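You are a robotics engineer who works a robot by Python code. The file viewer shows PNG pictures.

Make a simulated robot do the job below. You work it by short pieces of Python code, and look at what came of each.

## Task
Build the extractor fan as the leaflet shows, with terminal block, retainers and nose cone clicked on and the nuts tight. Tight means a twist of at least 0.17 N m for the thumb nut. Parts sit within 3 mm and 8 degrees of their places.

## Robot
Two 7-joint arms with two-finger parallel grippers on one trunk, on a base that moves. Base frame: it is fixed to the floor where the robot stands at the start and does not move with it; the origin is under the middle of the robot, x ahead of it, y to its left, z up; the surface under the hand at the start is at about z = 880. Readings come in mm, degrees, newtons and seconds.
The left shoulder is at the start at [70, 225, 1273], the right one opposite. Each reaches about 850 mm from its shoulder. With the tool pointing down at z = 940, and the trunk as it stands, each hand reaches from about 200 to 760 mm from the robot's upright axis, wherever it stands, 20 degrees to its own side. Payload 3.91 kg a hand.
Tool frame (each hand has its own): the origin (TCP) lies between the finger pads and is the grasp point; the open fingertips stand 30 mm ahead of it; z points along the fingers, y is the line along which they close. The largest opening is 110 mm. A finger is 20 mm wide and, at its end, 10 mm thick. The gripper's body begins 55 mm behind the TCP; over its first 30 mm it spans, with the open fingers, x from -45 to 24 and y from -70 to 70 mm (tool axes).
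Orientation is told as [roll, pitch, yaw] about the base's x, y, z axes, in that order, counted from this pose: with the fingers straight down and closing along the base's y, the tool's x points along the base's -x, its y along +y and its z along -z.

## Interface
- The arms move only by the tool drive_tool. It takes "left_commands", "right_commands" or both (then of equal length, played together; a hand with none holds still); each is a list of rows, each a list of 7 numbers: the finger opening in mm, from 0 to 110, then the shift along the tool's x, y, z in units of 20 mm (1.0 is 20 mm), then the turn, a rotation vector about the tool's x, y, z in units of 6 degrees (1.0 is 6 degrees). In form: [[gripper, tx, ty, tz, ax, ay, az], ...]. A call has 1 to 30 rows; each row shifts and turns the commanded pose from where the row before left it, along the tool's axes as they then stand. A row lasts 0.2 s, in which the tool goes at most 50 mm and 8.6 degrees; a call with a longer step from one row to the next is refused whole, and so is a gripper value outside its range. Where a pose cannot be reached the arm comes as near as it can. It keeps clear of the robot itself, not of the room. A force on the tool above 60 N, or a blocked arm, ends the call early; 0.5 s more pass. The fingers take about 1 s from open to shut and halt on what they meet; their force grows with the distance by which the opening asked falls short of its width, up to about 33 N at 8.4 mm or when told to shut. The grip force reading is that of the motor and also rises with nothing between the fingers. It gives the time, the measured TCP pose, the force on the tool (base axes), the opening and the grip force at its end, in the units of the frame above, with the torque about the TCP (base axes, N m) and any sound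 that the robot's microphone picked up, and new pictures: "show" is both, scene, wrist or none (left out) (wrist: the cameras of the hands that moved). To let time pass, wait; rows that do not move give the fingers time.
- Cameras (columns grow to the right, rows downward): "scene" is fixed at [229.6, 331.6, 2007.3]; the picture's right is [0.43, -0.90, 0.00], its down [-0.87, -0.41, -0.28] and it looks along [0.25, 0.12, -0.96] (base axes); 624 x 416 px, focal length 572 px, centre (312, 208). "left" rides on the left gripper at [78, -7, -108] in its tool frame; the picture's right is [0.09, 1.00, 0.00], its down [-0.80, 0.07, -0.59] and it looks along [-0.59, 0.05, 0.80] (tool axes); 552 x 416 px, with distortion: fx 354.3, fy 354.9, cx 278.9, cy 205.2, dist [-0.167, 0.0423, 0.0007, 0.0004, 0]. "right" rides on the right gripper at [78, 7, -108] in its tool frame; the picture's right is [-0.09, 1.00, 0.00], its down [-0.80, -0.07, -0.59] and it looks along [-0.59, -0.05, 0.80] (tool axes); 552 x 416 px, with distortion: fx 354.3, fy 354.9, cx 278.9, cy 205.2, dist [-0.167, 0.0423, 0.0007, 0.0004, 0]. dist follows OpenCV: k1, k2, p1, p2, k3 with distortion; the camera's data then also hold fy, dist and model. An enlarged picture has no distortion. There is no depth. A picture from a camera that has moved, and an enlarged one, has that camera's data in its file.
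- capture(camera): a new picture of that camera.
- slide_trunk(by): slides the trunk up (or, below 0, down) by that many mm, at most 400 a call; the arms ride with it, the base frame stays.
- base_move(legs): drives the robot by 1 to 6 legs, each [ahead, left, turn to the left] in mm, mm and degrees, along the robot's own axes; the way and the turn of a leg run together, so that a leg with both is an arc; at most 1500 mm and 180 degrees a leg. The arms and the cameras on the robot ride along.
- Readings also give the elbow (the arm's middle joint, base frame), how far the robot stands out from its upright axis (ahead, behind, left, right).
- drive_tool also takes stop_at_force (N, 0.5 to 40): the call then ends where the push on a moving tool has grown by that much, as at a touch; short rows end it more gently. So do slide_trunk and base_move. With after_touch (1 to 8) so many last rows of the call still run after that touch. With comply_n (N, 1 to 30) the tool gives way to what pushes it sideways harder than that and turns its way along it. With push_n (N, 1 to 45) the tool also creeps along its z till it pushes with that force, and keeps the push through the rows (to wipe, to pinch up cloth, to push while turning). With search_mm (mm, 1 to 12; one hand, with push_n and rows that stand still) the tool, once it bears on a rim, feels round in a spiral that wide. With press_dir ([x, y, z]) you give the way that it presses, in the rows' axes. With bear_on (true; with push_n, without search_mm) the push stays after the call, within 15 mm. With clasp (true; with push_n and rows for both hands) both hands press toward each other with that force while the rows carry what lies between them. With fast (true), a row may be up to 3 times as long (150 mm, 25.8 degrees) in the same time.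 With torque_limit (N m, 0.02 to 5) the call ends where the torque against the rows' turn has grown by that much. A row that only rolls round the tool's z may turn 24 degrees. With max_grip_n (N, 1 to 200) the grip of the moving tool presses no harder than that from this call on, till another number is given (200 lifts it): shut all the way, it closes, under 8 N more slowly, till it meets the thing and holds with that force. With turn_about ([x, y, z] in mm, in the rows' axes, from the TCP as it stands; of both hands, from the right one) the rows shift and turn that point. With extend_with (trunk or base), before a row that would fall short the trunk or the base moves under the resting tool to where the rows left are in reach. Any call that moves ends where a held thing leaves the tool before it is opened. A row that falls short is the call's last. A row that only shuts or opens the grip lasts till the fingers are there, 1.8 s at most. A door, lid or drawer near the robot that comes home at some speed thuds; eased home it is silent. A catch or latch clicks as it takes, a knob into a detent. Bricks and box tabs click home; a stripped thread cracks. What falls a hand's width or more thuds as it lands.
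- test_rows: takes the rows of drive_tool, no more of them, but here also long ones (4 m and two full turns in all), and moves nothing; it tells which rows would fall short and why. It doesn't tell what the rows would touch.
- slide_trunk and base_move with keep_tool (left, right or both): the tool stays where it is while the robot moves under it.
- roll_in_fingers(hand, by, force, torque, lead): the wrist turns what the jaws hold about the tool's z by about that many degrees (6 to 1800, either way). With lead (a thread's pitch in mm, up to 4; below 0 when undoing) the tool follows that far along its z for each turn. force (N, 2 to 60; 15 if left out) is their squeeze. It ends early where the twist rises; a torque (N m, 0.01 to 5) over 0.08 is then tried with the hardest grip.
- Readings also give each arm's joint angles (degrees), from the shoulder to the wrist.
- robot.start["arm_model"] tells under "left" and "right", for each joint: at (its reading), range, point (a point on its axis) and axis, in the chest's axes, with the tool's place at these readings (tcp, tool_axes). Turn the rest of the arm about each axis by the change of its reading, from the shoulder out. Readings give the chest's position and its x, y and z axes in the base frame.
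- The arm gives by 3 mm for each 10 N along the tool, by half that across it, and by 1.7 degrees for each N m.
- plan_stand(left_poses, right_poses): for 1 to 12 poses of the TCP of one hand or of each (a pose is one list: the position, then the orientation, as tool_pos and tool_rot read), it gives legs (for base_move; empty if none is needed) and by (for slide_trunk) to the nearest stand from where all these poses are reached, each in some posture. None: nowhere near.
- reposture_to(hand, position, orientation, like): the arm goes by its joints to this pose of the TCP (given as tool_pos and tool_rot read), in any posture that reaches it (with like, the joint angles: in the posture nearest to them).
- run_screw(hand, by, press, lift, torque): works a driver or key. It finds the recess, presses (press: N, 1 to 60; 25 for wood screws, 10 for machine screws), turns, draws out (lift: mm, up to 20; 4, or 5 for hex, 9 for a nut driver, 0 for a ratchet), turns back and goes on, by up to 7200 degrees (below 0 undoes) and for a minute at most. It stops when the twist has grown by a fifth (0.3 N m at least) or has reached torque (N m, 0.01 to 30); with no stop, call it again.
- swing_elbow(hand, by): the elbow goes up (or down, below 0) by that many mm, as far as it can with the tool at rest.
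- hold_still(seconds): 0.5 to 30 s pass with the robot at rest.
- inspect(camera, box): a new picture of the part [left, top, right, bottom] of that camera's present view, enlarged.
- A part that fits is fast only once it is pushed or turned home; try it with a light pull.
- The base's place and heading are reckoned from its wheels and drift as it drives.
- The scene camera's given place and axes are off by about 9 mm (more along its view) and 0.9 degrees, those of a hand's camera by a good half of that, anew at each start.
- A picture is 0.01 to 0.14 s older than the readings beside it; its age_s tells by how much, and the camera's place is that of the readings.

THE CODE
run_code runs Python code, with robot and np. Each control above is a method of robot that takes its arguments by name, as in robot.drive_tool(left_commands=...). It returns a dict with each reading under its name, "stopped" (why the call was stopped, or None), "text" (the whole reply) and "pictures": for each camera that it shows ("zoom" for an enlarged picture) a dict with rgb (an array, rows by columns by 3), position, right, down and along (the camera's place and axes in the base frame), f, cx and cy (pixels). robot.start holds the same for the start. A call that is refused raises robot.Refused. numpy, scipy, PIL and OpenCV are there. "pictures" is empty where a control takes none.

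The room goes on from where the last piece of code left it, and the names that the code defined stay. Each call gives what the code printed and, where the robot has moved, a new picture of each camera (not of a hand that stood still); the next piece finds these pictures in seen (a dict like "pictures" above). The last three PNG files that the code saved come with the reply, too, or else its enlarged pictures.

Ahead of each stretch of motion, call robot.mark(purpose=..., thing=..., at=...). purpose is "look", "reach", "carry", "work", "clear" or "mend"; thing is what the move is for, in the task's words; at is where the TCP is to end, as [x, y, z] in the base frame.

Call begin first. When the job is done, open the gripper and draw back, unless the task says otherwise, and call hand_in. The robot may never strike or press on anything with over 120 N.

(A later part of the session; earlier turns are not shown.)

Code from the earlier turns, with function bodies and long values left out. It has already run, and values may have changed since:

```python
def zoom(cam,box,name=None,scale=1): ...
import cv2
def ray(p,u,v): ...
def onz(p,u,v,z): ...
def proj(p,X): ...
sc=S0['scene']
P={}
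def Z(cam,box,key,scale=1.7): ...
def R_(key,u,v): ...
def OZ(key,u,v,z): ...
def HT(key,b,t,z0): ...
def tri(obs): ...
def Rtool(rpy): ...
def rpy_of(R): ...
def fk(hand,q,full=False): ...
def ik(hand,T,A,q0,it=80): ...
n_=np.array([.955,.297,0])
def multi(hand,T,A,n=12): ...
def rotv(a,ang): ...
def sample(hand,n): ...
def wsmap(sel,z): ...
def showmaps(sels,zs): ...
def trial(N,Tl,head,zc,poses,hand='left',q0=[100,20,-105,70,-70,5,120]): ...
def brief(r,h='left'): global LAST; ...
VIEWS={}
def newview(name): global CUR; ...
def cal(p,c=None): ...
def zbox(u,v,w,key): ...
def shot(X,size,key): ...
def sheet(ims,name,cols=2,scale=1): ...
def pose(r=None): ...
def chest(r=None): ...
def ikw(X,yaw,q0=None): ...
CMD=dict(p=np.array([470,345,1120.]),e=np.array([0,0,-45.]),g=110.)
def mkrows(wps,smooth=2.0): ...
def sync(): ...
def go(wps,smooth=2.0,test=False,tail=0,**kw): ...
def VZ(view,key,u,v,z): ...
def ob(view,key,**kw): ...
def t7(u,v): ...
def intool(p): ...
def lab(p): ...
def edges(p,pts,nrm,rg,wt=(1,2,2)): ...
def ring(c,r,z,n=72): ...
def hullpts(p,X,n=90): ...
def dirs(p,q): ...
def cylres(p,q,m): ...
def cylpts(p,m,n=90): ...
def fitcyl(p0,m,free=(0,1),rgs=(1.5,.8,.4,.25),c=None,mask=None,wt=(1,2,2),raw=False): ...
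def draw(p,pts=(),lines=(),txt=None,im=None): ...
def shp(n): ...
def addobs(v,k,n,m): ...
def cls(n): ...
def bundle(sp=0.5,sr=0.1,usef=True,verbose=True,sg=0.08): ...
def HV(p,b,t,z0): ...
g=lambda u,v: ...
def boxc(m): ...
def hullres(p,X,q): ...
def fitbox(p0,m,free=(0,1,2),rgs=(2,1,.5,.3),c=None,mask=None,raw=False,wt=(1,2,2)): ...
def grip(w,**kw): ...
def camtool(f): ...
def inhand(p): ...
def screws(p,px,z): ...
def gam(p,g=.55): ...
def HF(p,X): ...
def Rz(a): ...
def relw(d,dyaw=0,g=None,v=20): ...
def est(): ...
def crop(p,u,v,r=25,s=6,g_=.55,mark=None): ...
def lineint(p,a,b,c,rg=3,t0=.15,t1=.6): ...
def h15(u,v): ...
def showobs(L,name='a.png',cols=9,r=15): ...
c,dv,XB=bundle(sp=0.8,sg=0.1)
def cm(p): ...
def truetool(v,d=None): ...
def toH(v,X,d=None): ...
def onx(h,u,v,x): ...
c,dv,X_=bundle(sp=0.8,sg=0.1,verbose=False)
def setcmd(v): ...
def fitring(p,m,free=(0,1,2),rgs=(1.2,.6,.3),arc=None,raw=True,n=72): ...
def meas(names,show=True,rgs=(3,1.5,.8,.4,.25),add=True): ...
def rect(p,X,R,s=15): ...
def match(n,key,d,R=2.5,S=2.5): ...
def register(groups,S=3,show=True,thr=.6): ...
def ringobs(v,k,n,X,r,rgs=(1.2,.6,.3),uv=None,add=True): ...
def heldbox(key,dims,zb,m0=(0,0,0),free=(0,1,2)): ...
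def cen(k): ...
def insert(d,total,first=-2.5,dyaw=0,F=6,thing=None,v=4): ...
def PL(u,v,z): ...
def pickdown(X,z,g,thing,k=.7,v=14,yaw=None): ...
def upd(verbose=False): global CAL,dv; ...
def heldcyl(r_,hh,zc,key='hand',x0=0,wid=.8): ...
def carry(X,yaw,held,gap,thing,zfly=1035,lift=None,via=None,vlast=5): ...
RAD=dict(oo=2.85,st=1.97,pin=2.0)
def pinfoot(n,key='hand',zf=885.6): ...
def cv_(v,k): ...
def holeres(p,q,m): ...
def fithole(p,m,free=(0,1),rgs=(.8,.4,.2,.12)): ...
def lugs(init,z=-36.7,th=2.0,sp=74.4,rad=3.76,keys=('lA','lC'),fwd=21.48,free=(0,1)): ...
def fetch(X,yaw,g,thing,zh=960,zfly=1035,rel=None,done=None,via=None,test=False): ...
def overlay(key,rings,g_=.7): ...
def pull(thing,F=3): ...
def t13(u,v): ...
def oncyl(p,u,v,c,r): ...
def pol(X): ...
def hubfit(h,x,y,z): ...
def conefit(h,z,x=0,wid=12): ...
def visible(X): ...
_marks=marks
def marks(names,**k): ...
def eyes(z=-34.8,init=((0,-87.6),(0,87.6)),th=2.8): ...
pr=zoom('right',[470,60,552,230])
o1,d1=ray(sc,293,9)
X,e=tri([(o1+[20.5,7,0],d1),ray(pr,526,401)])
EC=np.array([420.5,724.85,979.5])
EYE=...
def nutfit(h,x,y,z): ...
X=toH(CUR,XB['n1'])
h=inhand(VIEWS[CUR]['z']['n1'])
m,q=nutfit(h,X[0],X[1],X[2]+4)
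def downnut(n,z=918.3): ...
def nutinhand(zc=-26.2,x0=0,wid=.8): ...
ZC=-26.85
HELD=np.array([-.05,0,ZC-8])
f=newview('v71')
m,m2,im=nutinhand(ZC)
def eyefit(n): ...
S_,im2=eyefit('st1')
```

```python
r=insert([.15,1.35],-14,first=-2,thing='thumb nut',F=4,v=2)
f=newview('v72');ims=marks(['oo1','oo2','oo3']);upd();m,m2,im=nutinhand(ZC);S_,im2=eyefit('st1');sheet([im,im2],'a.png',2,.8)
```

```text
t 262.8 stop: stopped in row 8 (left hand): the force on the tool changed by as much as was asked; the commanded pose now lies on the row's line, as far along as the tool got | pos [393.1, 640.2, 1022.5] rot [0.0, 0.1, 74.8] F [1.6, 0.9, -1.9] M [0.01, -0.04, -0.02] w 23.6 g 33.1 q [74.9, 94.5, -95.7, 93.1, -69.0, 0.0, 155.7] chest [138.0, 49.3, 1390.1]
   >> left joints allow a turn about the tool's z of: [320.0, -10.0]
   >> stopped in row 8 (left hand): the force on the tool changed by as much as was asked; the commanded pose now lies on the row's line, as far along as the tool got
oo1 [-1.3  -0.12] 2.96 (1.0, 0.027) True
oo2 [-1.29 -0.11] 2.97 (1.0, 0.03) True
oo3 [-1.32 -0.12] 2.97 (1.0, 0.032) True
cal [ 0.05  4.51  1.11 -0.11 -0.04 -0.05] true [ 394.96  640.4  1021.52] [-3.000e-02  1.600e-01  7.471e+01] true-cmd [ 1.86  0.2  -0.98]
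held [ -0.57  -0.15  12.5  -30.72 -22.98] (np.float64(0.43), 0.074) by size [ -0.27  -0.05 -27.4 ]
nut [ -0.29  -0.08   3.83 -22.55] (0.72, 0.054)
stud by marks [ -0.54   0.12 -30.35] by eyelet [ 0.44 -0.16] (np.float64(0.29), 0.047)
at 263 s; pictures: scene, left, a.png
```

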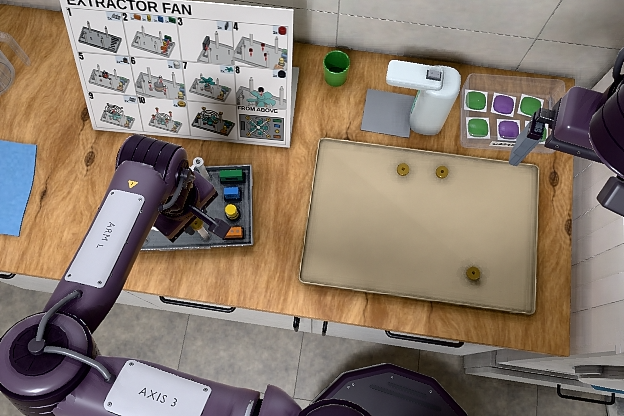

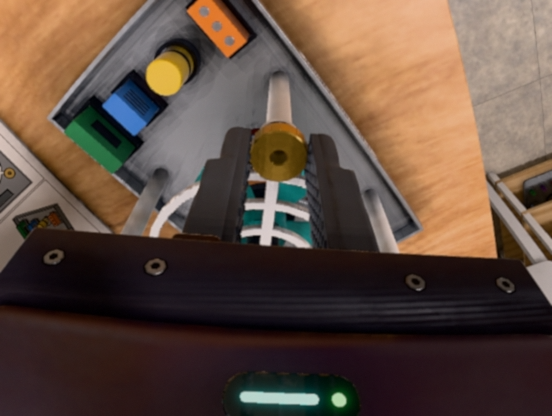

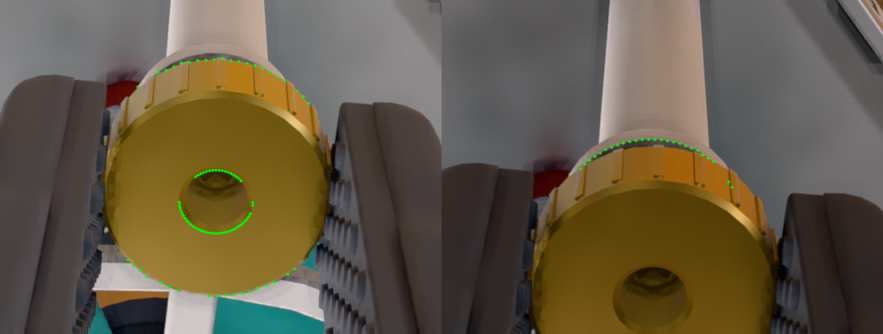

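```python
robot.mark(purpose='work',thing='thumb nut',at=[394.7,639.9,1019.5])
r=robot.roll_in_fingers(hand='left',by=720,lead=1.0,torque=0.24);brief(r)
f=newview('v73');print(camtool(f));m,m2,im=nutinhand(ZC,wid=1.1);sheet([im],'a.png',1,1)
```

```text
t 301.9 stop: None | pos [393.1, 639.4, 1018.1] rot [-0.3, 0.1, -105.6] F [0.3, -0.6, 0.2] M [0.0, 0.01, 0.02] w 38.2 g 0.0 q [29.6, 95.2, -54.6, 93.6, -64.9, 2.7, -22.6] chest [136.1, 49.4, 1391.7]
   >> fingers rolled: 720.0
   >> strokes: 5
(array([ 393.99890137,  640.14085507, 1019.9292487 ]), array([-2.91777809e-01, -4.86956984e-02, -1.05771662e+02]))
held [ 5.000e-02  3.000e-02  1.250e+01 -3.072e+01 -2.298e+01] (np.float64(0.61), 0.076) by size [  0.22   0.04 -27.13]
nut [  0.27   0.05   3.83 -22.55] (0.64, 0.042)
at 302 s; pictures: scene, left, a.png
```

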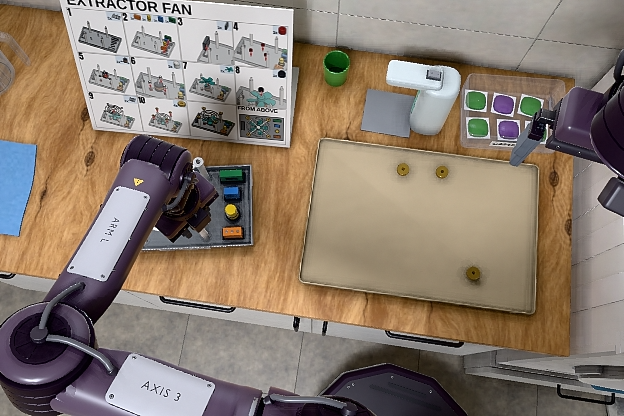

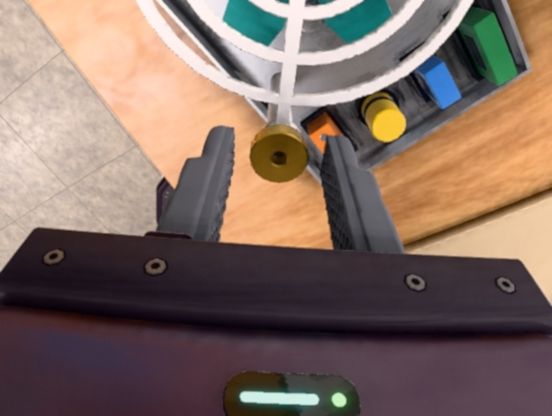

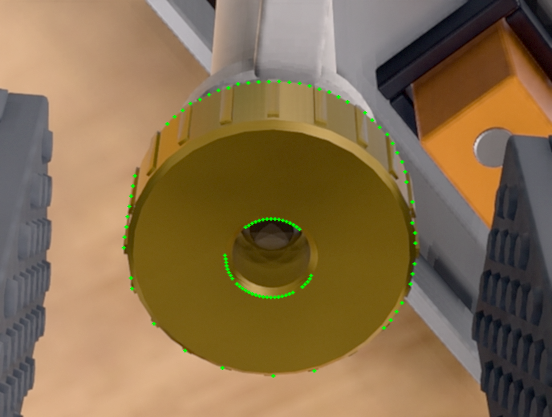

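```python
r=robot.roll_in_fingers(hand='left',by=1800,lead=1.0,torque=0.24);brief(r)
f=newview('v74');print(camtool(f));m,m2,im=nutinhand(ZC,wid=1.1);sheet([im],'a.png',1,1)
```

```text
t 358.4 stop: the twist at the wrist rose to the torque asked for | pos [393.9, 640.2, 1017.2] rot [-0.2, 0.1, -99.5] F [-0.2, -0.4, -0.3] M [-0.04, 0.01, -0.02] w 37.7 g 0.1 q [13.6, 96.6, -41.1, 93.9, -62.2, 4.4, -15.0] chest [136.2, 49.7, 1391.7]
   >> fingers rolled: 756.0
   >> strokes: 7
   >> stopped: the twist at the wrist rose to the torque asked for
(array([ 395.10516113,  639.30439055, 1017.86356884]), array([-1.58141437e-01,  1.20001435e-02, -9.94291570e+01]))
held [  0.29  -0.41  12.5  -30.72 -22.98] (np.float64(0.7), 0.08) by size [  0.68  -0.38 -27.66]
nut [  0.51  -0.41   3.82 -22.55] (0.68, 0.05)
at 358 s; pictures: scene, left, a.png
```

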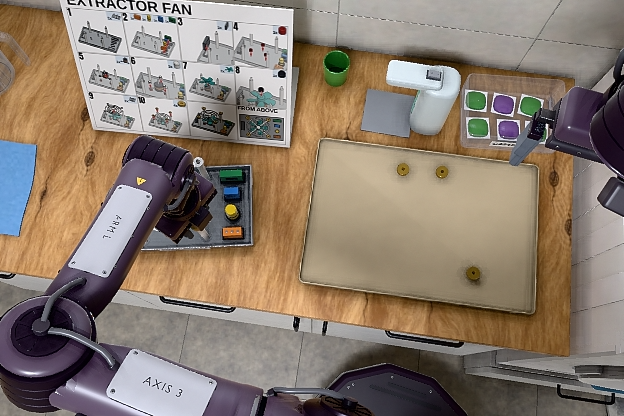

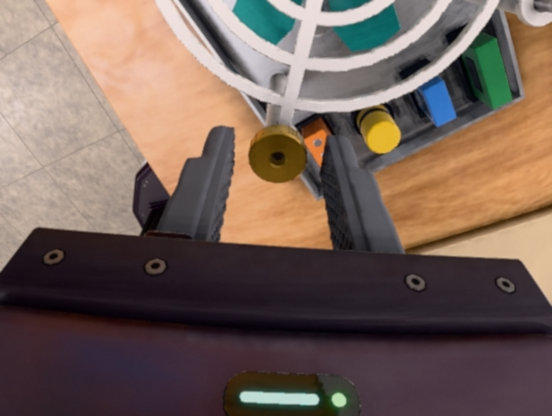

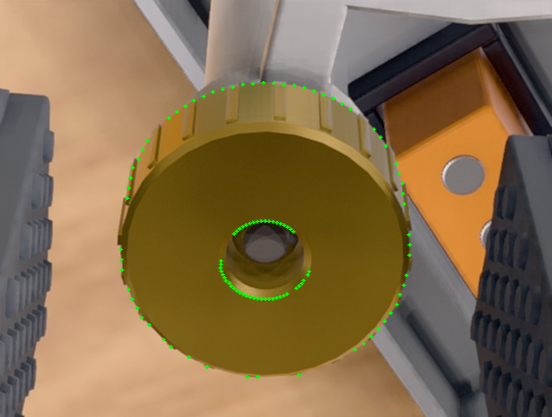

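```python
def platecheck():
    p=zoom('scene',[108,148,264,252]);a=np.asarray(P['s_base']['rgb']).astype('float32').mean(2);b=np.asarray(p['rgb']).astype('float32').mean(2);out=[]
    for name,(u,v) in dict(BR=(571,66),FR=(577,384),FL=(31,400),BL=(47,90)).items():
        T=a[v-14:v+14,u-14:u+14];I=b[max(0,v-22):v+22,u-22:u+22];C=cv2.matchTemplate(I,T,cv2.TM_CCOEFF_NORMED);j,i=np.unravel_index(C.argmax(),C.shape);out.append((name,int(i-8),int(j-8),round(float(C.max()),2)))
    print('plate corners, shift in half-mm px:',out)
platecheck()
def resync():
    T,A=pose();a,e=camtool(VIEWS[CUR]['full']);CMD['p']=(T+a)/2;CMD['e']=np.array([0,0,LAST['left_tool_rot'][2]]);CMD['g']=LAST['left_grip_width']
resync()
def fetchnut(n,yaw,test=False):
    o=CMD['p'].copy();t=np.array([*XB[n][:2],960]);mid=o+(t-o)*.45;mid[2]=1050
    wps=[([*o[:2],1052],None,38,22),(mid,CMD['e'][2]+(yaw-CMD['e'][2])*.5,38),(t+[0,0,28],yaw,38),(t,None,38,12)]
    if not test: robot.mark(purpose='reach',thing='thumb nut',at=t.tolist())
    return go(wps,smooth=2.5,test=test)
fetchnut('n2',-20,True);
```

```text
plate corners, shift in half-mm px: [('BR', 0, 2, 0.92), ('FR', 0, 2, 0.91), ('FL', 6, 2, 0.35), ('BL', -7, 8, 0.56)]
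19 rows: every row is in reach
at 358 s; pictures: scene, 664_zoom.png
```

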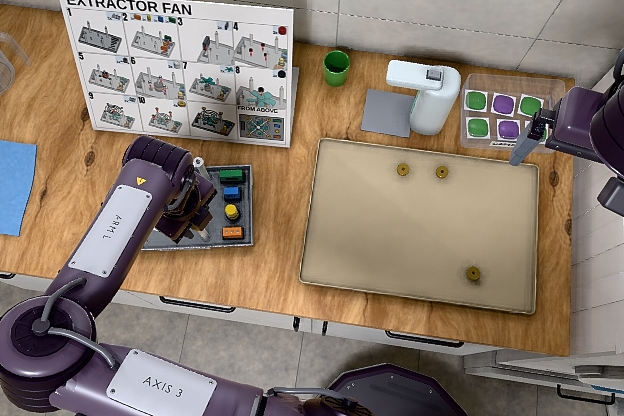

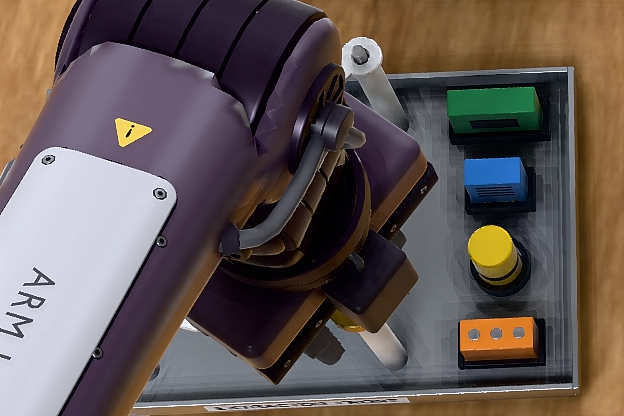

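```python
import inspect as _i
fetchnut('n2',-20)
f=newview('v75')
meas(['n2','n3','n4'],show=False); upd(); print(toH(CUR,XB['n2']))
```

```text
t 363.3 stop: None | pos [552.9, 134.3, 957.0] rot [0.4, 0.0, -20.2] F [0.4, 0.4, -0.2] M [-0.02, -0.01, 0.0] w 37.7 g 0.0 q [76.6, 16.6, -105.0, 88.6, -71.0, -13.0, 134.0] chest [139.2, 46.9, 1391.2]
   >> left joints allow a turn about the tool's z of: [330.0, -40.0]
   meas-cmd [-0.5  1.1 -3. ]
n2 [ 0.66 -0.91] 12.53 7.93 (np.float64(0.82), 0.035)
n3 out of view
n4 [ 2.03 -0.38] 13.08 6.85 (np.float64(0.1), 0.036)
cal [ 0.06  4.49  1.11 -0.11 -0.04 -0.06] true [553.81 133.96 957.98] [  0.38  -0.11 -20.11] true-cmd [ 0.42  0.81 -2.02]
[ -0.20620007  -1.37649398 -65.90472052]
at 363 s; pictures: scene, left, 669_zoom.png, 670_zoom.png
```

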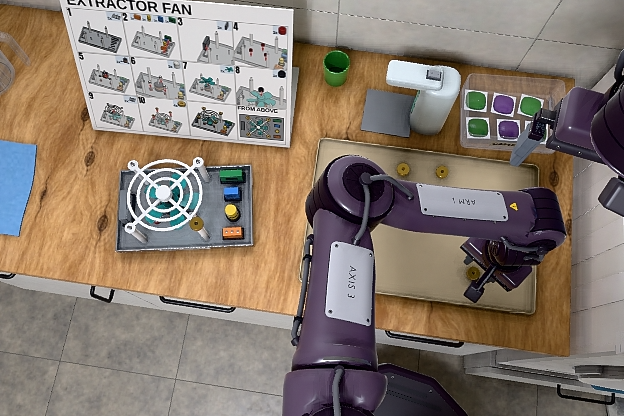

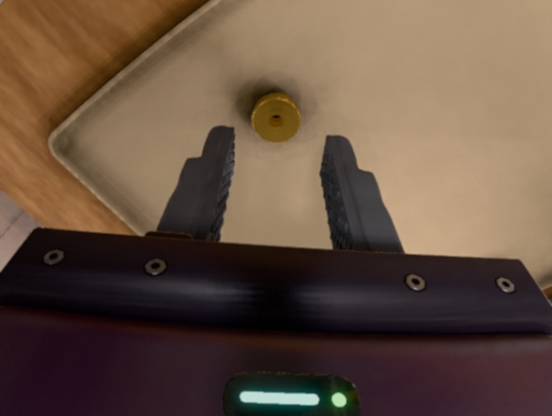

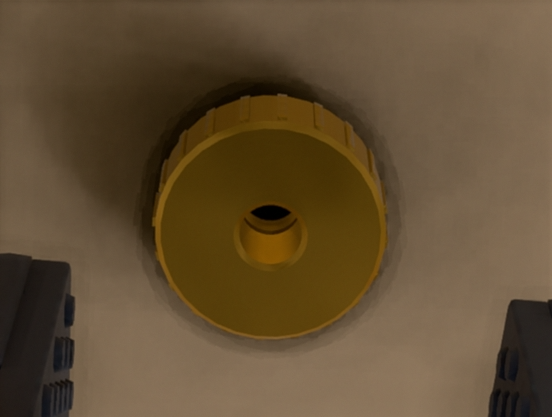

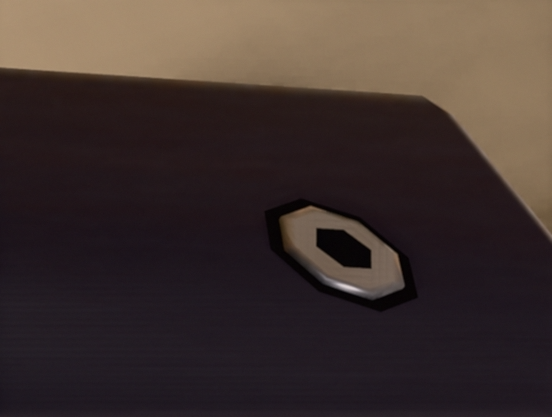

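```python
platecheck()
downnut('n2')
f=newview('v76')
m,m2,im=nutinhand(wid=1.1);print(m,m2);sheet([im],'a.png',1,1)
```

```text
plate corners, shift in half-mm px: [('BR', 0, 2, 0.94), ('FR', -1, 2, 0.91), ('FL', 0, 0, 0.9), ('BL', 1, 0, 0.89)]
t 365.1 stop: None | pos [552.9, 132.2, 917.8] rot [0.3, 0.2, -19.7] F [0.1, 0.5, 0.5] M [0.03, -0.01, 0.01] w 35.1 g 0.1 q [72.4, 14.7, -107.0, 82.7, -66.8, -14.5, 130.5] chest [139.3, 46.8, 1391.2]
   >> left joints allow a turn about the tool's z of: [320.0, -50.0]
   meas-cmd [-0.1 -0.2 -2.2]
held [ -0.36  -0.43  12.5  -30.08 -22.32] (np.float64(0.71), 0.069) by size [ -0.24  -0.42 -26.42]
nut [  0.1   -0.38   3.89 -21.9 ] (0.64, 0.049)
[ -0.36300747  -0.43294523  12.5        -30.075      -22.325     ] [  0.09862772  -0.3843027    3.89183815 -21.9       ]
at 365 s; pictures: scene, left, a.png
```

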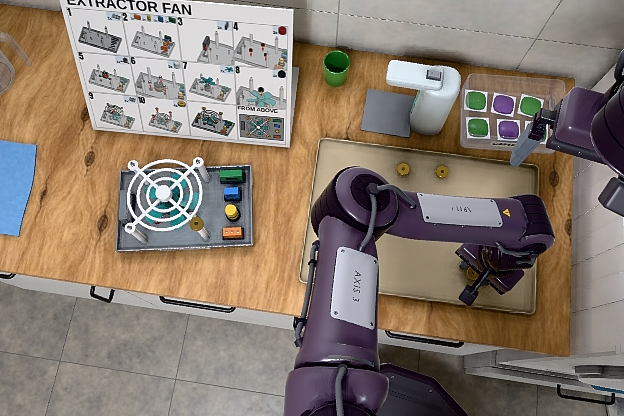

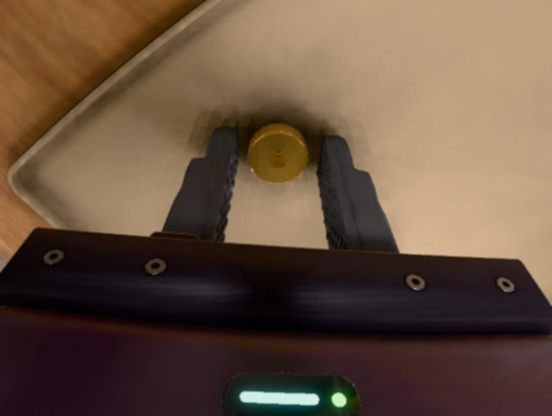

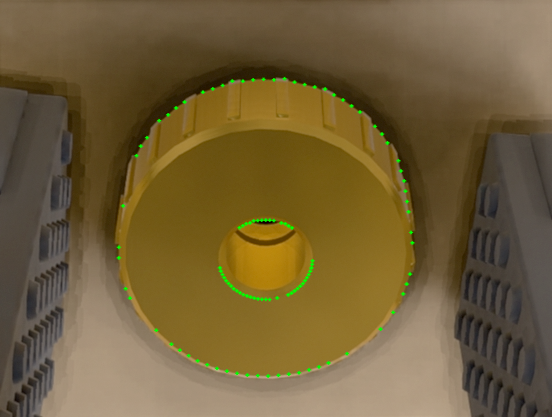

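```python
grip(0)
f=newview('v77')
m,m2,im=nutinhand(-26.6,wid=1.0);print(m,m2);sheet([im],'a.png',1,1)
print(XB['st1'],XB['st2'],XB['st3'],XB['st4'],EYE)
```

```text
t 365.9 stop: None | pos [553.1, 132.6, 918.0] rot [0.2, 0.2, -19.7] F [-0.3, -0.4, 0.1] M [-0.01, -0.01, -0.01] w 23.4 g 33.0 q [72.4, 14.7, -107.0, 82.7, -66.8, -14.4, 130.4] chest [139.3, 46.9, 1391.2]
   >> left joints allow a turn about the tool's z of: [320.0, -50.0]
held [-2.200e-01 -2.000e-02  1.250e+01 -3.048e+01 -2.272e+01] (np.float64(0.62), 0.067) by size [-2.20e-01 -2.00e-02 -2.66e+01]
nut [  0.23   0.06   3.89 -22.3 ] (0.67, 0.051)
[-2.21533048e-01 -1.96006181e-02  1.25000000e+01 -3.04750000e+01
 -2.27250000e+01] [  0.2347611    0.05582254   3.89081927 -22.3       ]
[394.69044182 639.82039171 991.1641439 ] [504.06784364 698.22001211 991.07964811] [445.54990805 807.84165414 991.32939166] [335.92642334 749.22146494 991.41394807] {'st1': array([395.05, 641.  , 979.5 ]), 'st3': array([446. , 808.7, 979.5]), 'st2': array([504.31686996, 699.38448784, 979.5       ]), 'st4': array([336.68313004, 750.31551216, 979.5       ])}
at 366 s; pictures: scene, left, a.png
```

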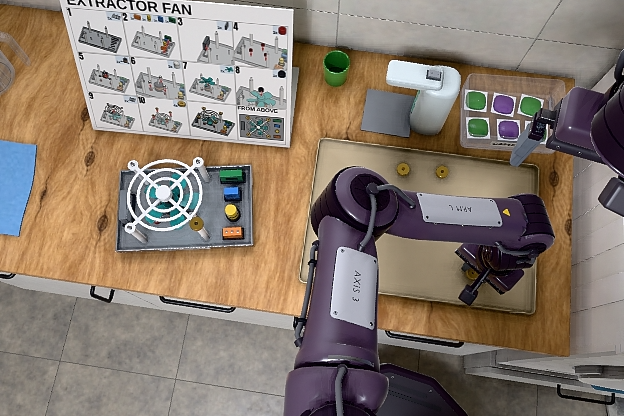

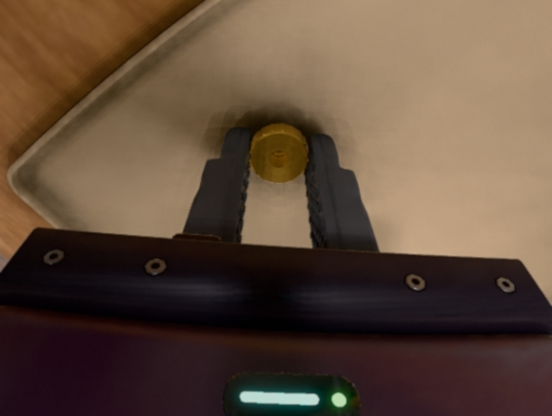

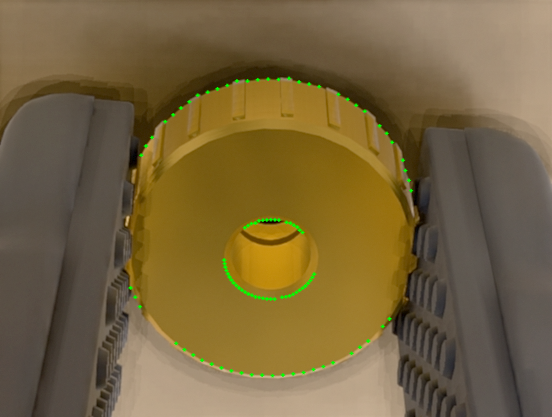

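```python
ZC=-26.6;HELD=np.array([0.0,0,ZC-8])
carry(XB['st3'],75,HELD,5,'thumb nut',zfly=1055)
f=newview('v78')
print([k for k in XB if visible(XB[k])])
m,m2,im=nutinhand(ZC);print(m,m2)
S_,im2=eyefit('st3') if CUR in dv else (None,im)
sheet([im,im2],'a.png',2,1)
```

```text
t 371.1 stop: None | pos [446.1, 812.2, 1031.1] rot [0.1, -0.3, 75.1] F [0.0, 0.2, -0.8] M [-0.02, -0.04, 0.02] w 23.4 g 32.8 q [80.7, 57.1, -126.4, 17.3, -67.3, 39.3, 127.8] chest [138.3, 50.5, 1393.4]
   >> left joints allow a turn about the tool's z of: [310.0, -40.0]
   meas-cmd [0.6 4.4 0.2]
['st3', 'sk1', 'sk2']
held [-2.700e-01  2.000e-02  1.250e+01 -3.048e+01 -2.272e+01] (np.float64(0.44), 0.072) by size [ -0.58  -0.03 -25.97]
nut [ -0.     0.04   3.9  -22.3 ] (0.74, 0.048)
[-2.67998555e-01  1.97411681e-02  1.25000000e+01 -3.04750000e+01
 -2.27250000e+01] [-3.17281249e-03  3.92940370e-02  3.90306844e+00 -2.23000000e+01]
at 371 s; pictures: scene, left, a.png
```

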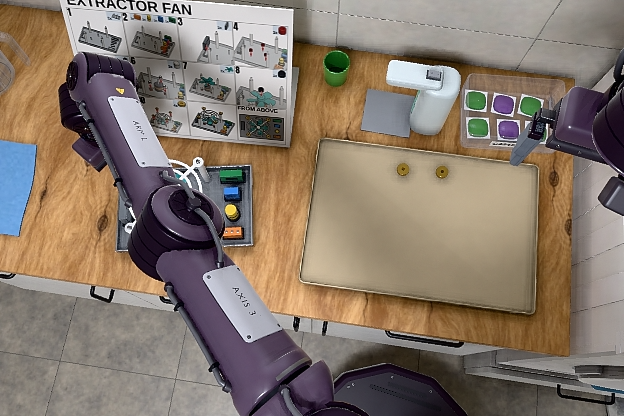

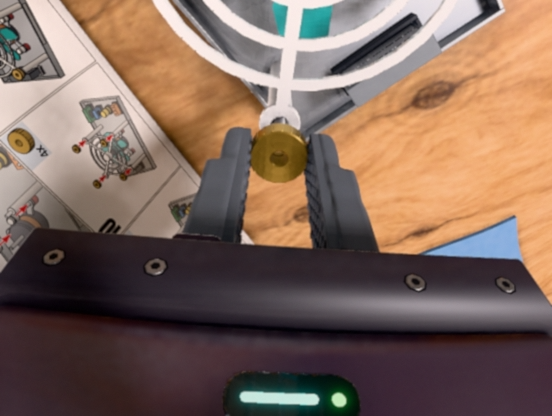

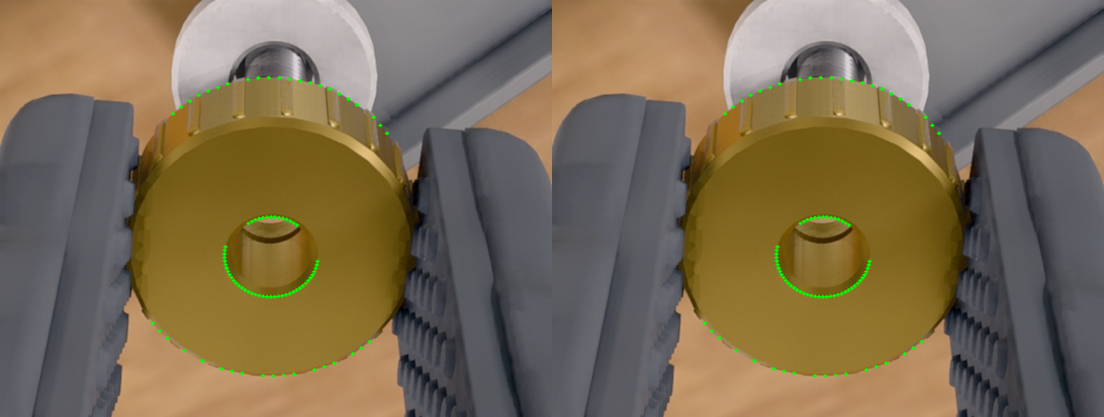

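```python
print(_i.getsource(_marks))
marks(['sk1','sk2']);upd()
S_,im2=eyefit('st3')
sheet([im2],'a.png',1,1.5)
```

```text
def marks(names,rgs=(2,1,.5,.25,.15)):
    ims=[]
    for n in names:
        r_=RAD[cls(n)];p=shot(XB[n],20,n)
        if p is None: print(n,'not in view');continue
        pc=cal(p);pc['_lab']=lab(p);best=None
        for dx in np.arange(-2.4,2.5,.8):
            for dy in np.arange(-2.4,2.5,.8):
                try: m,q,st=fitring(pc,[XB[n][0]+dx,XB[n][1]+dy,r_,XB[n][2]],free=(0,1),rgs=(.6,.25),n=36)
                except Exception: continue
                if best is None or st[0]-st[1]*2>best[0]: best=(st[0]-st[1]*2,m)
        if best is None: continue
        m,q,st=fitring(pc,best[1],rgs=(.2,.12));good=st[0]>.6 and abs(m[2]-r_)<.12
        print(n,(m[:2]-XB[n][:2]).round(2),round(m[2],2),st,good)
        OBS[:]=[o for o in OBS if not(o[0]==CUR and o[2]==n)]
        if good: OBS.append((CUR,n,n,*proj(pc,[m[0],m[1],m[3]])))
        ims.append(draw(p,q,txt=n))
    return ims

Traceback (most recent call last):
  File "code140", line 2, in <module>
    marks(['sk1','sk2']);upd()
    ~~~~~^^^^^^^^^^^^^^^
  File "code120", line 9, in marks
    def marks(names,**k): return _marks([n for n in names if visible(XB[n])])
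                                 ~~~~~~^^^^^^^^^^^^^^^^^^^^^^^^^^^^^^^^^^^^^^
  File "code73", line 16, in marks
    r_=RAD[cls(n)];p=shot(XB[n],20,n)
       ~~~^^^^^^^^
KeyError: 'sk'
at 371 s; pictures: none, as the robot has not moved
```

```python
print(list(XB.keys()),RAD)
upd()
S_,im2=eyefit('st3')
sheet([im2],'a.png',1,1.5)
```

```text
['gA', 'gB', 'gD', 'n1', 'n2', 'o1', 'o2', 'o3', 're1', 're2', 'sb1', 'sb2', 'sb3', 'sb4', 'sg1', 'sg2', 'sg3', 'sg4', 'so1', 'so2', 'so4', 'so5', 'so6', 'sp1', 'sp2', 'sp3', 'st1', 'yellow', 'n3', 'n4', 'ring', 'oo1', 'oo2', 'oo3', 'st2', 'st3', 'st4', 'pin1', 'pin2', 'pin3', 'sk1', 'sk2', 're3', 'mA', 'mB', 'mC', 'mS'] {'oo': 2.85, 'st': 1.97, 'pin': 2.0}
no marks
cal [ 0.06  4.49  1.11 -0.11 -0.04 -0.06] true [ 446.3   811.44 1031.51] [ 0.12 -0.29 75.18] true-cmd [0.75 3.6  0.58]
stud by marks [ -3.87  -0.28 -40.16] by eyelet [-4.54  0.26] (np.float64(0.31), 0.034)
at 371 s; pictures: a.png
```

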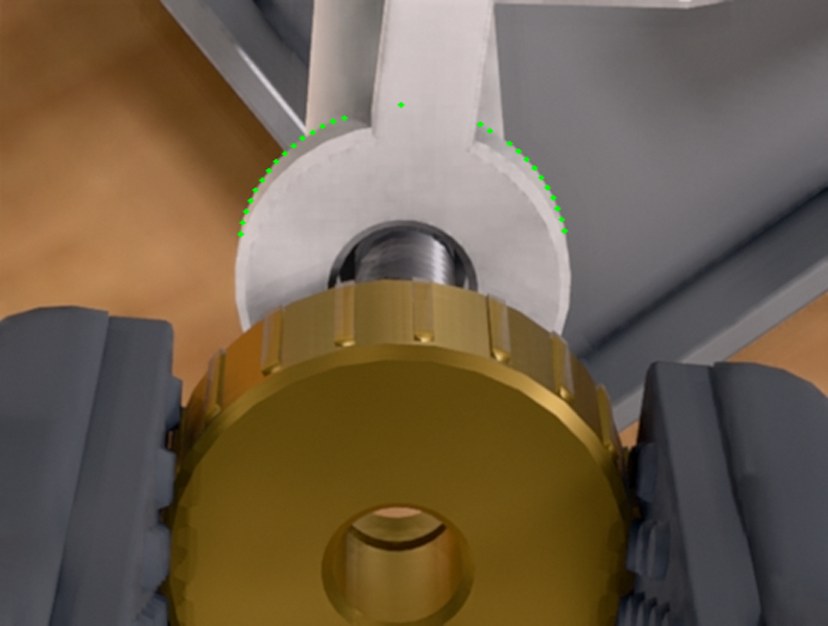

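```python
o,R=truetool(CUR);CMD['p']=o.copy()
w1=relw([-4.2,0.1,-2.5],0,v=2.5)
robot.mark(purpose='carry',thing='thumb nut',at=[445.6,807.8,1022])
go([w1],smooth=1)
f=newview('v79');upd()
S_,im2=eyefit('st3')
sheet([im2],'a.png',1,1.5)
```

```text
t 372.0 stop: None | pos [443.0, 807.3, 1028.4] rot [0.1, -0.3, 75.1] F [-0.4, -0.7, -0.3] M [0.02, 0.01, -0.01] w 23.4 g 32.9 q [81.0, 59.0, -121.7, 19.9, -68.7, 34.3, 126.7] chest [137.8, 50.6, 1393.4]
   >> left joints allow a turn about the tool's z of: [310.0, -50.0]
   meas-cmd [-2.1 -0.1 -0.6]
no marks
cal [ 0.06  4.49  1.11 -0.11 -0.04 -0.06] true [ 444.99  807.62 1029.53] [ 0.13 -0.23 75.07] true-cmd [-0.13  0.21  0.52]
stud by marks [  0.21  -0.57 -38.2 ] by eyelet [ 0.41 -0.5 ] (np.float64(0.3), 0.053)
at 372 s; pictures: scene, left, a.png
```

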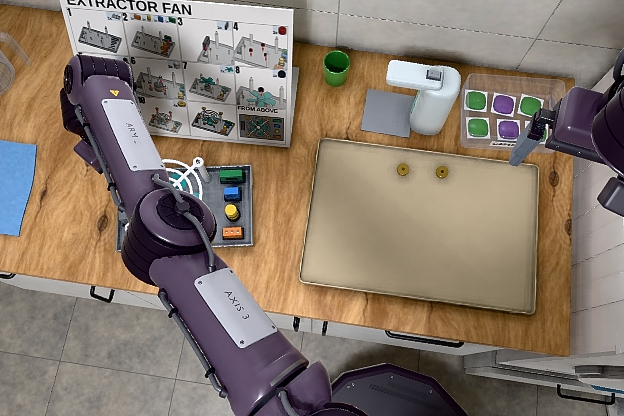

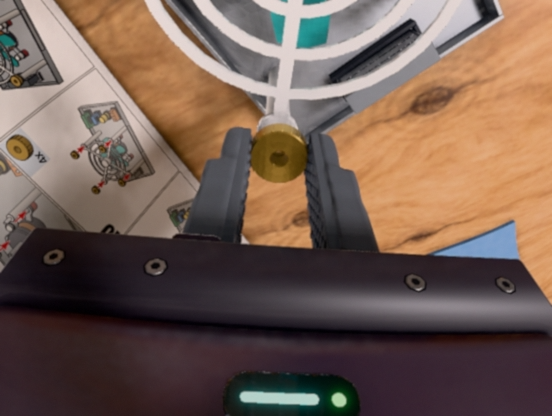

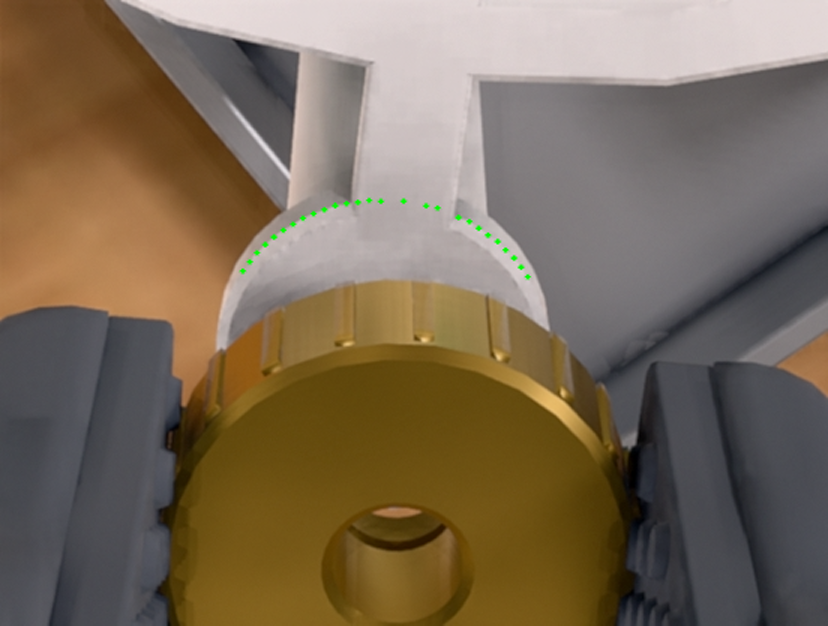

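```python
def eyefit2(n,starts=((0,0),(-1,0),(-1,-.6),(-1,.6),(1,0))):
    E=toH(CUR,EYE[n]);S_=toH(CUR,XB[n])
    h=inhand(VIEWS[CUR]['z']['eye']) if 'eye' in VIEWS[CUR]['z'] else inhand(zbox(281,128,100,'eye'))
    ims=[]
    for d in starts:
        vb=proj(h,E+[0,0,0])[1]
        m,q,st=fitcyl(h,[E[0]+d[0],E[1]+d[1],9.98,E[2]-1.4,E[2]+1.4],raw=True,rgs=(.6,.3,.15),mask=lambda U:U[:,1]<vb)
        print(d,(S_[:2]+m[:2]-E[:2]).round(2),st);ims.append(draw(h,q,im=gam(h,.9)))
    return ims
sheet(eyefit2('st3')[:4],'a.png',2,1)
```

```text
(0, 0) [ 0.41 -0.49] (np.float64(0.32), 0.055)
(-1, 0) [-0.74 -0.56] (np.float64(0.41), 0.045)
(-1, -0.6) [-0.74 -0.56] (np.float64(0.41), 0.046)
(-1, 0.6) [-0.74 -0.56] (np.float64(0.41), 0.046)
(1, 0) [ 0.72 -1.02] (np.float64(0.23), 0.086)
at 372 s; pictures: a.png
```

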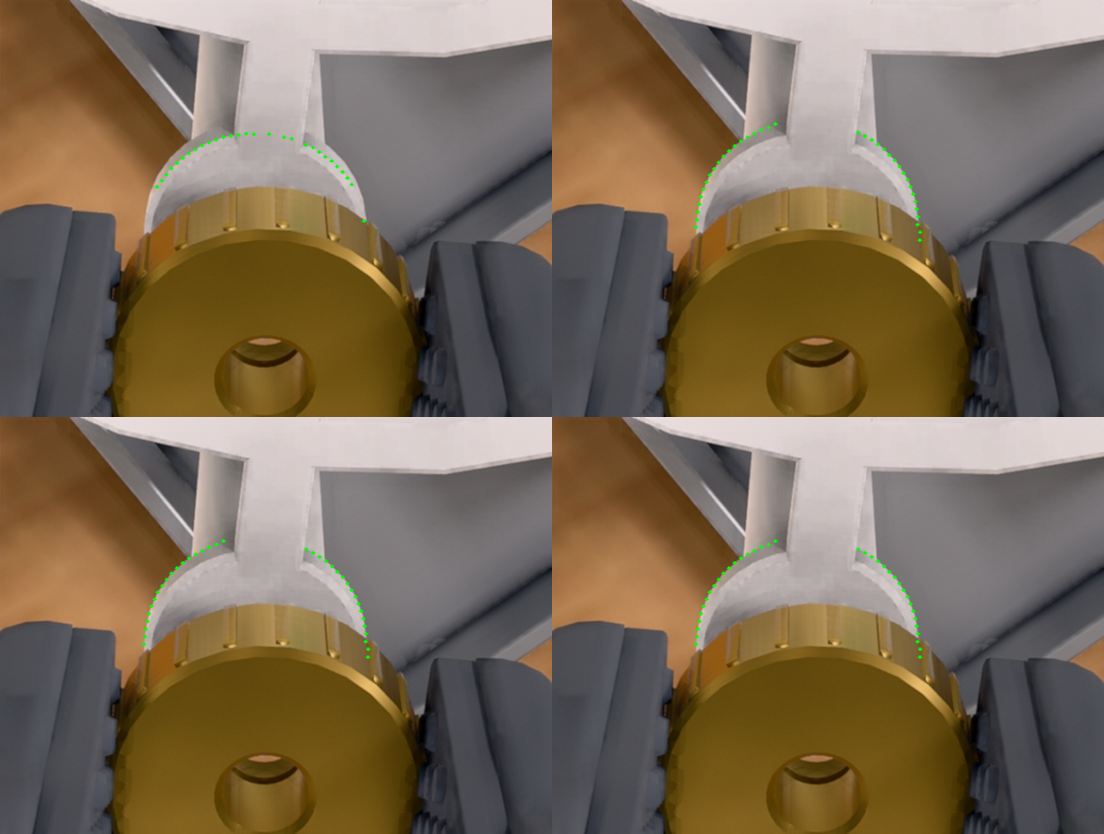

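```python
insert([-0.5,-0.5],-12,first=-1.2,thing='thumb nut',F=4,v=2)
f=newview('v80');upd()
m,m2,im=nutinhand(ZC)
sheet([im]+eyefit2('st3',starts=((-1,0),)),'a.png',2,1)
```

```text
t 373.6 stop: stopped in row 6 (left hand): the force on the tool changed by as much as was asked; the commanded pose now lies on the row's line, as far along as the tool got | pos [444.9, 807.1, 1025.0] rot [0.2, -0.3, 75.0] F [-0.3, 1.3, -0.8] M [0.05, -0.03, -0.02] w 23.4 g 32.9 q [80.1, 58.8, -121.1, 19.8, -68.2, 34.1, 127.1] chest [138.0, 50.9, 1393.4]
   >> left joints allow a turn about the tool's z of: [310.0, -50.0]
   >> stopped in row 6 (left hand): the force on the tool changed by as much as was asked; the commanded pose now lies on the row's line, as far along as the tool got
no marks
cal [ 0.06  4.49  1.11 -0.11 -0.04 -0.06] true [ 446.18  806.56 1025.7 ] [ 0.17 -0.35 75.08] true-cmd [ 1.28 -0.54  0.7 ]
held [ -0.27   0.04  12.5  -30.48 -22.72] (np.float64(0.46), 0.075) by size [-5.7e-01 -2.0e-02 -2.6e+01]
nut [ 1.00e-02  3.00e-02  3.89e+00 -2.23e+01] (0.72, 0.051)
(-1, 0) [0.17 0.6 ] (np.float64(0.34), 0.051)
at 374 s; pictures: scene, left, a.png
```

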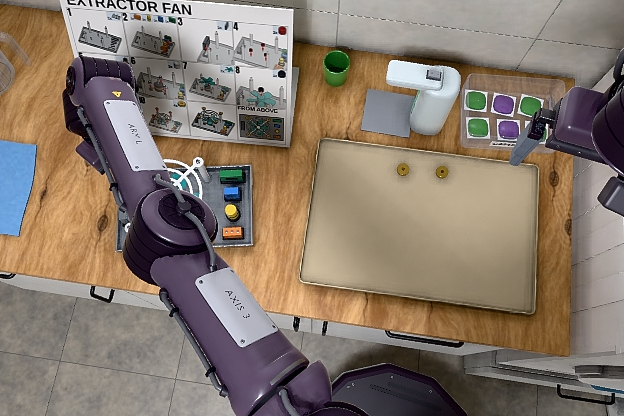

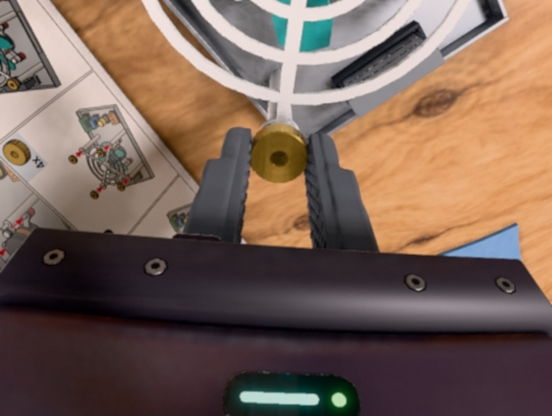

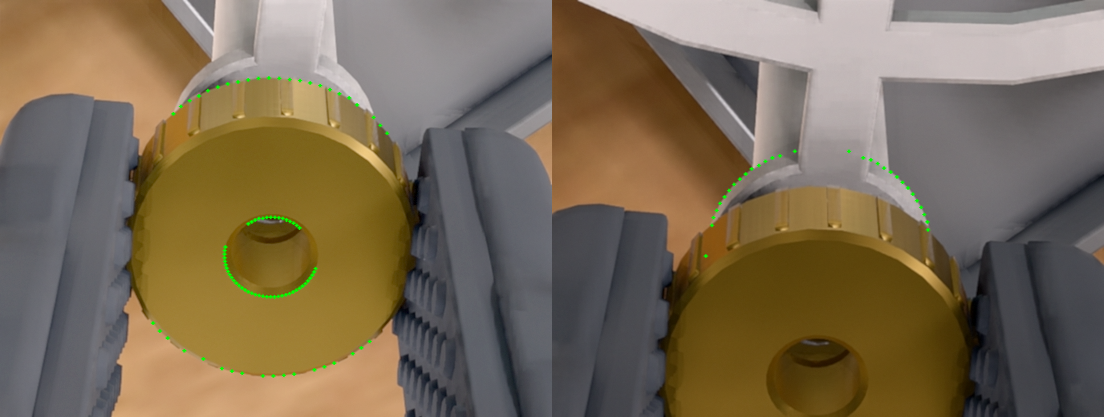

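```python
z=zbox(279,155,40,'bore');h=inhand(z)
S_=toH(CUR,XB['st3']);print(S_)
from PIL import Image
im=gam(h,.7)
print(type(im))
def ringpts(c,r,z,n=72):
    a=np.linspace(0,2*np.pi,n,endpoint=False);return np.c_[c[0]+r*np.cos(a),c[1]+r*np.sin(a),np.full(n,z)]
q=np.array([proj(h,x) for x in ringpts((0,0),1.97,S_[2])])
sheet([gam(h,.7),draw(h,q,im=gam(h,.7))],'a.png',2,1)
```

```text
[  0.8652383    0.83766818 -34.38221705]
<class 'numpy.ndarray'>
at 374 s; pictures: a.png
```

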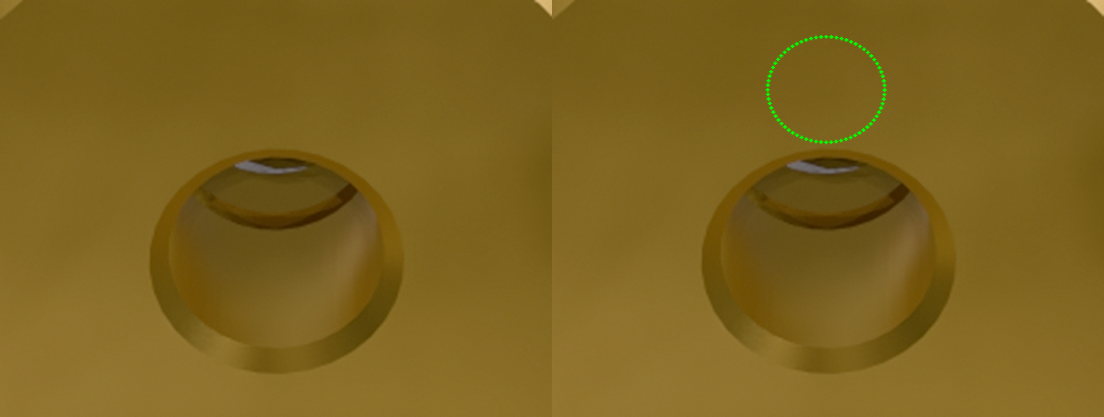

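```python
im=gam(h,.6).copy()
def ov(im,c,r,z,col):
    for x in ringpts(c,r,z,90):
        u,v=proj(h,x)[:2];cv2.circle(im,(int(round(u)),int(round(v))),1,col,-1)
im2=im.copy()
ov(im2,(0,0),3.3,ZC-8,(255,0,0));ov(im2,(0,0),3.3,ZC-4,(0,0,255));ov(im2,(0,0),3.0,-35.4,(0,255,0));ov(im2,(0,0),3.9,ZC+4.3,(255,255,255))
crop=lambda a:cv2.resize(a[110:270,170:385],None,fx=2.5,fy=2.5,interpolation=cv2.INTER_CUBIC)
sheet([crop(im),crop(im2)],'a.png',2,1)
print([k for k in VIEWS if int(''.join(c for c in k if c.isdigit()) or 0)>=70],[(k,list(VIEWS[k]['z'])) for k in ('v72','v73','v74') if k in VIEWS])
```

```text
['v70', 'v71', 'v72', 'v73', 'v74', 'v75', 'v76', 'v77', 'v78', 'v79', 'v80'] [('v72', ['oo1', 'oo2', 'oo3', 'hand', 'eye']), ('v73', ['hand']), ('v74', ['hand'])]
at 374 s; pictures: a.png
```

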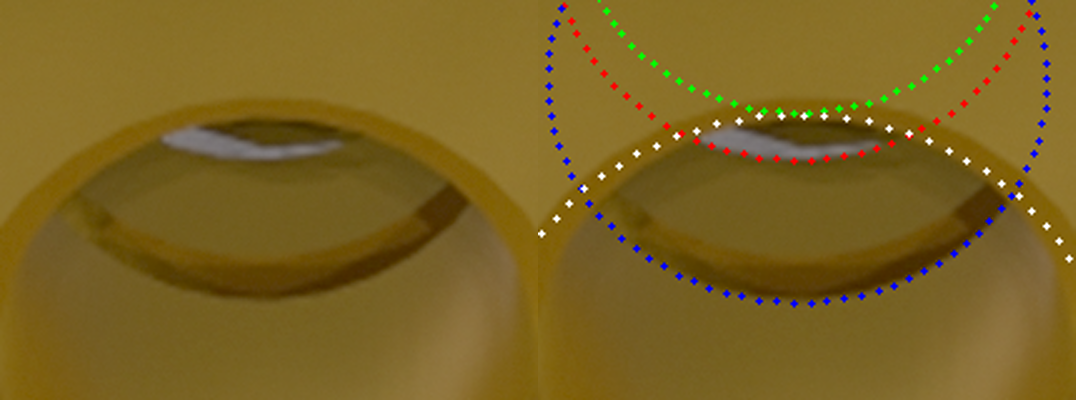

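```python
insert([0.4,0.5],-7,first=-0.2,thing='thumb nut',F=5,v=1.2)
f=newview('v81');upd()
m,m2,im=nutinhand(ZC)
z=zbox(279,155,40,'bore');h=inhand(z)
sheet([im,gam(h,.7)],'a.png',2,1)
```

```text
t 375.3 stop: stopped in row 6 (left hand): the force on the tool changed by as much as was asked; the commanded pose now lies on the row's line, as far along as the tool got | pos [444.8, 807.3, 1019.6] rot [0.3, -0.3, 75.1] F [-0.8, -0.8, -3.5] M [0.03, 0.02, 0.01] w 23.5 g 32.2 q [79.1, 58.1, -121.8, 18.8, -67.3, 35.5, 127.6] chest [137.2, 50.1, 1392.3]
   >> left joints allow a turn about the tool's z of: [310.0, -40.0]
   >> stopped in row 6 (left hand): the force on the tool changed by as much as was asked; the commanded pose now lies on the row's line, as far along as the tool got
no marks
cal [ 0.06  4.49  1.11 -0.11 -0.04 -0.06] true [ 445.74  807.83 1019.78] [ 0.15 -0.34 75.12] true-cmd [0.94 0.53 0.18]
held [-5.000e-02  2.000e-02  1.250e+01 -3.048e+01 -2.272e+01] (np.float64(0.5), 0.056) by size [-2.600e-01 -1.000e-02 -2.621e+01]
nut [ 2.60e-01 -2.00e-02  3.85e+00 -2.23e+01] (0.67, 0.047)
at 375 s; pictures: scene, left, a.png
```

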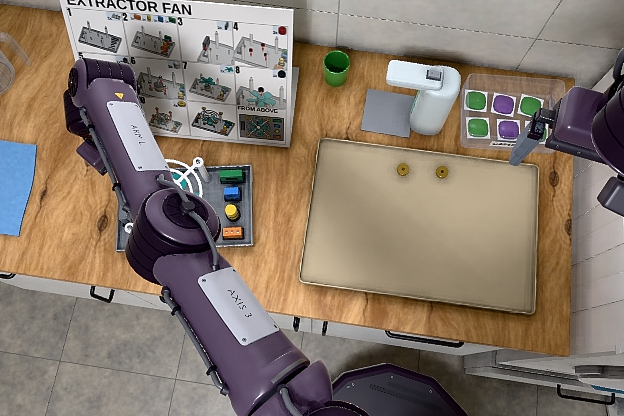

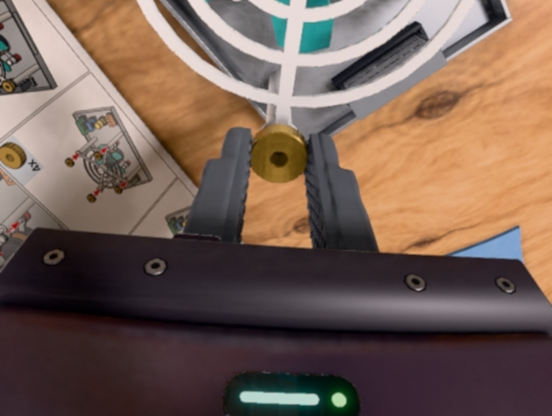

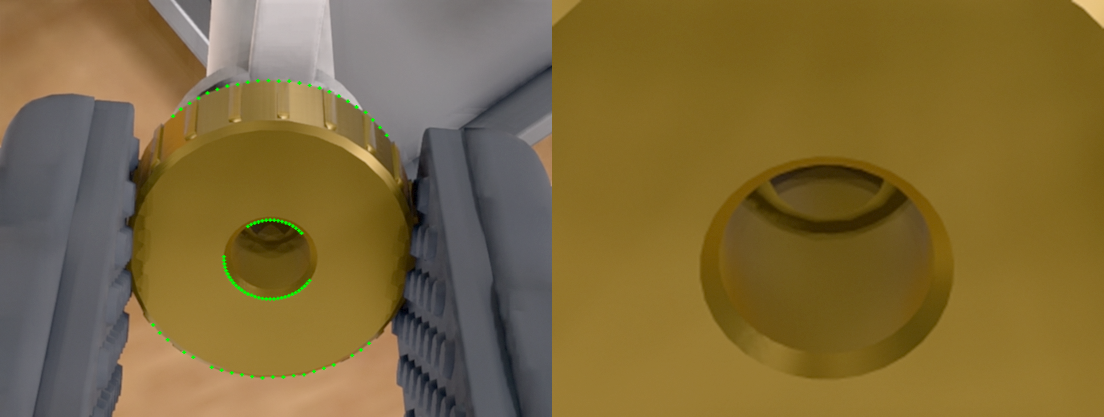

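```python
robot.mark(purpose='work',thing='thumb nut',at=[445.6,807.8,1016])
r=robot.roll_in_fingers(hand='left',by=1800,lead=1.0,torque=0.24);brief(r);print(r['text'])
```

```text
t 437.1 stop: None | pos [444.9, 807.8, 1021.4] rot [0.3, 0.4, 143.8] F [-0.3, -0.3, 0.3] M [-0.02, -0.01, 0.0] w 37.7 g 0.1 q [92.5, 61.5, -147.6, 34.5, -51.2, 44.0, -145.1] chest [137.1, 49.6, 1392.3]
   >> fingers rolled: 1190.0
   >> strokes: 7
time: 437.1
left_tool_pos: [444.9, 807.8, 1021.4]
left_tool_rot: [0.3, 0.4, 143.8]
left_contact_force: [-0.3, -0.3, 0.3]
left_mean force: [-0.01, -0.53, -0.11]
left_moment: [-0.02, -0.01, 0.0]
left_grip_width: 37.7
left_grasp_force: 0.1
left_joint angles: [92.5, 61.5, -147.6, 34.5, -51.2, 44.0, -145.1]
left_elbow: [292.2, 552.1, 1385.3]
right_tool_pos: [561.2, 167.8, 1427.4]
right_tool_rot: [-0.2, 0.1, 7.6]
right_contact_force: [-0.4, 0.6, 0.2]
right_mean force: [0.02, -0.16, -0.2]
right_moment: [0.01, 0.02, 0.01]
right_grip_width: 110.0
right_grasp_force: 0.0
right_joint angles: [149.5, -9.4, -117.7, 69.6, -83.5, 67.2, 157.2]
right_elbow: [376.2, -85.9, 1641.0]
trunk travel left (down, up): [-888.0, 52.0]
robot x, y, heading: [130.7, 46.2, 7.7]
stands out: [495.0, 265.0, 774.0, 284.0]
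chest position: [137.1, 49.6, 1392.3]
chest axes: [[0.9915, 0.1303, -0.0037], [-0.1303, 0.9915, -0.0032], [0.0032, 0.0037, 1.0]]
fingers rolled: 1190.0
strokes: 7
at 437 s; pictures: scene, left
```

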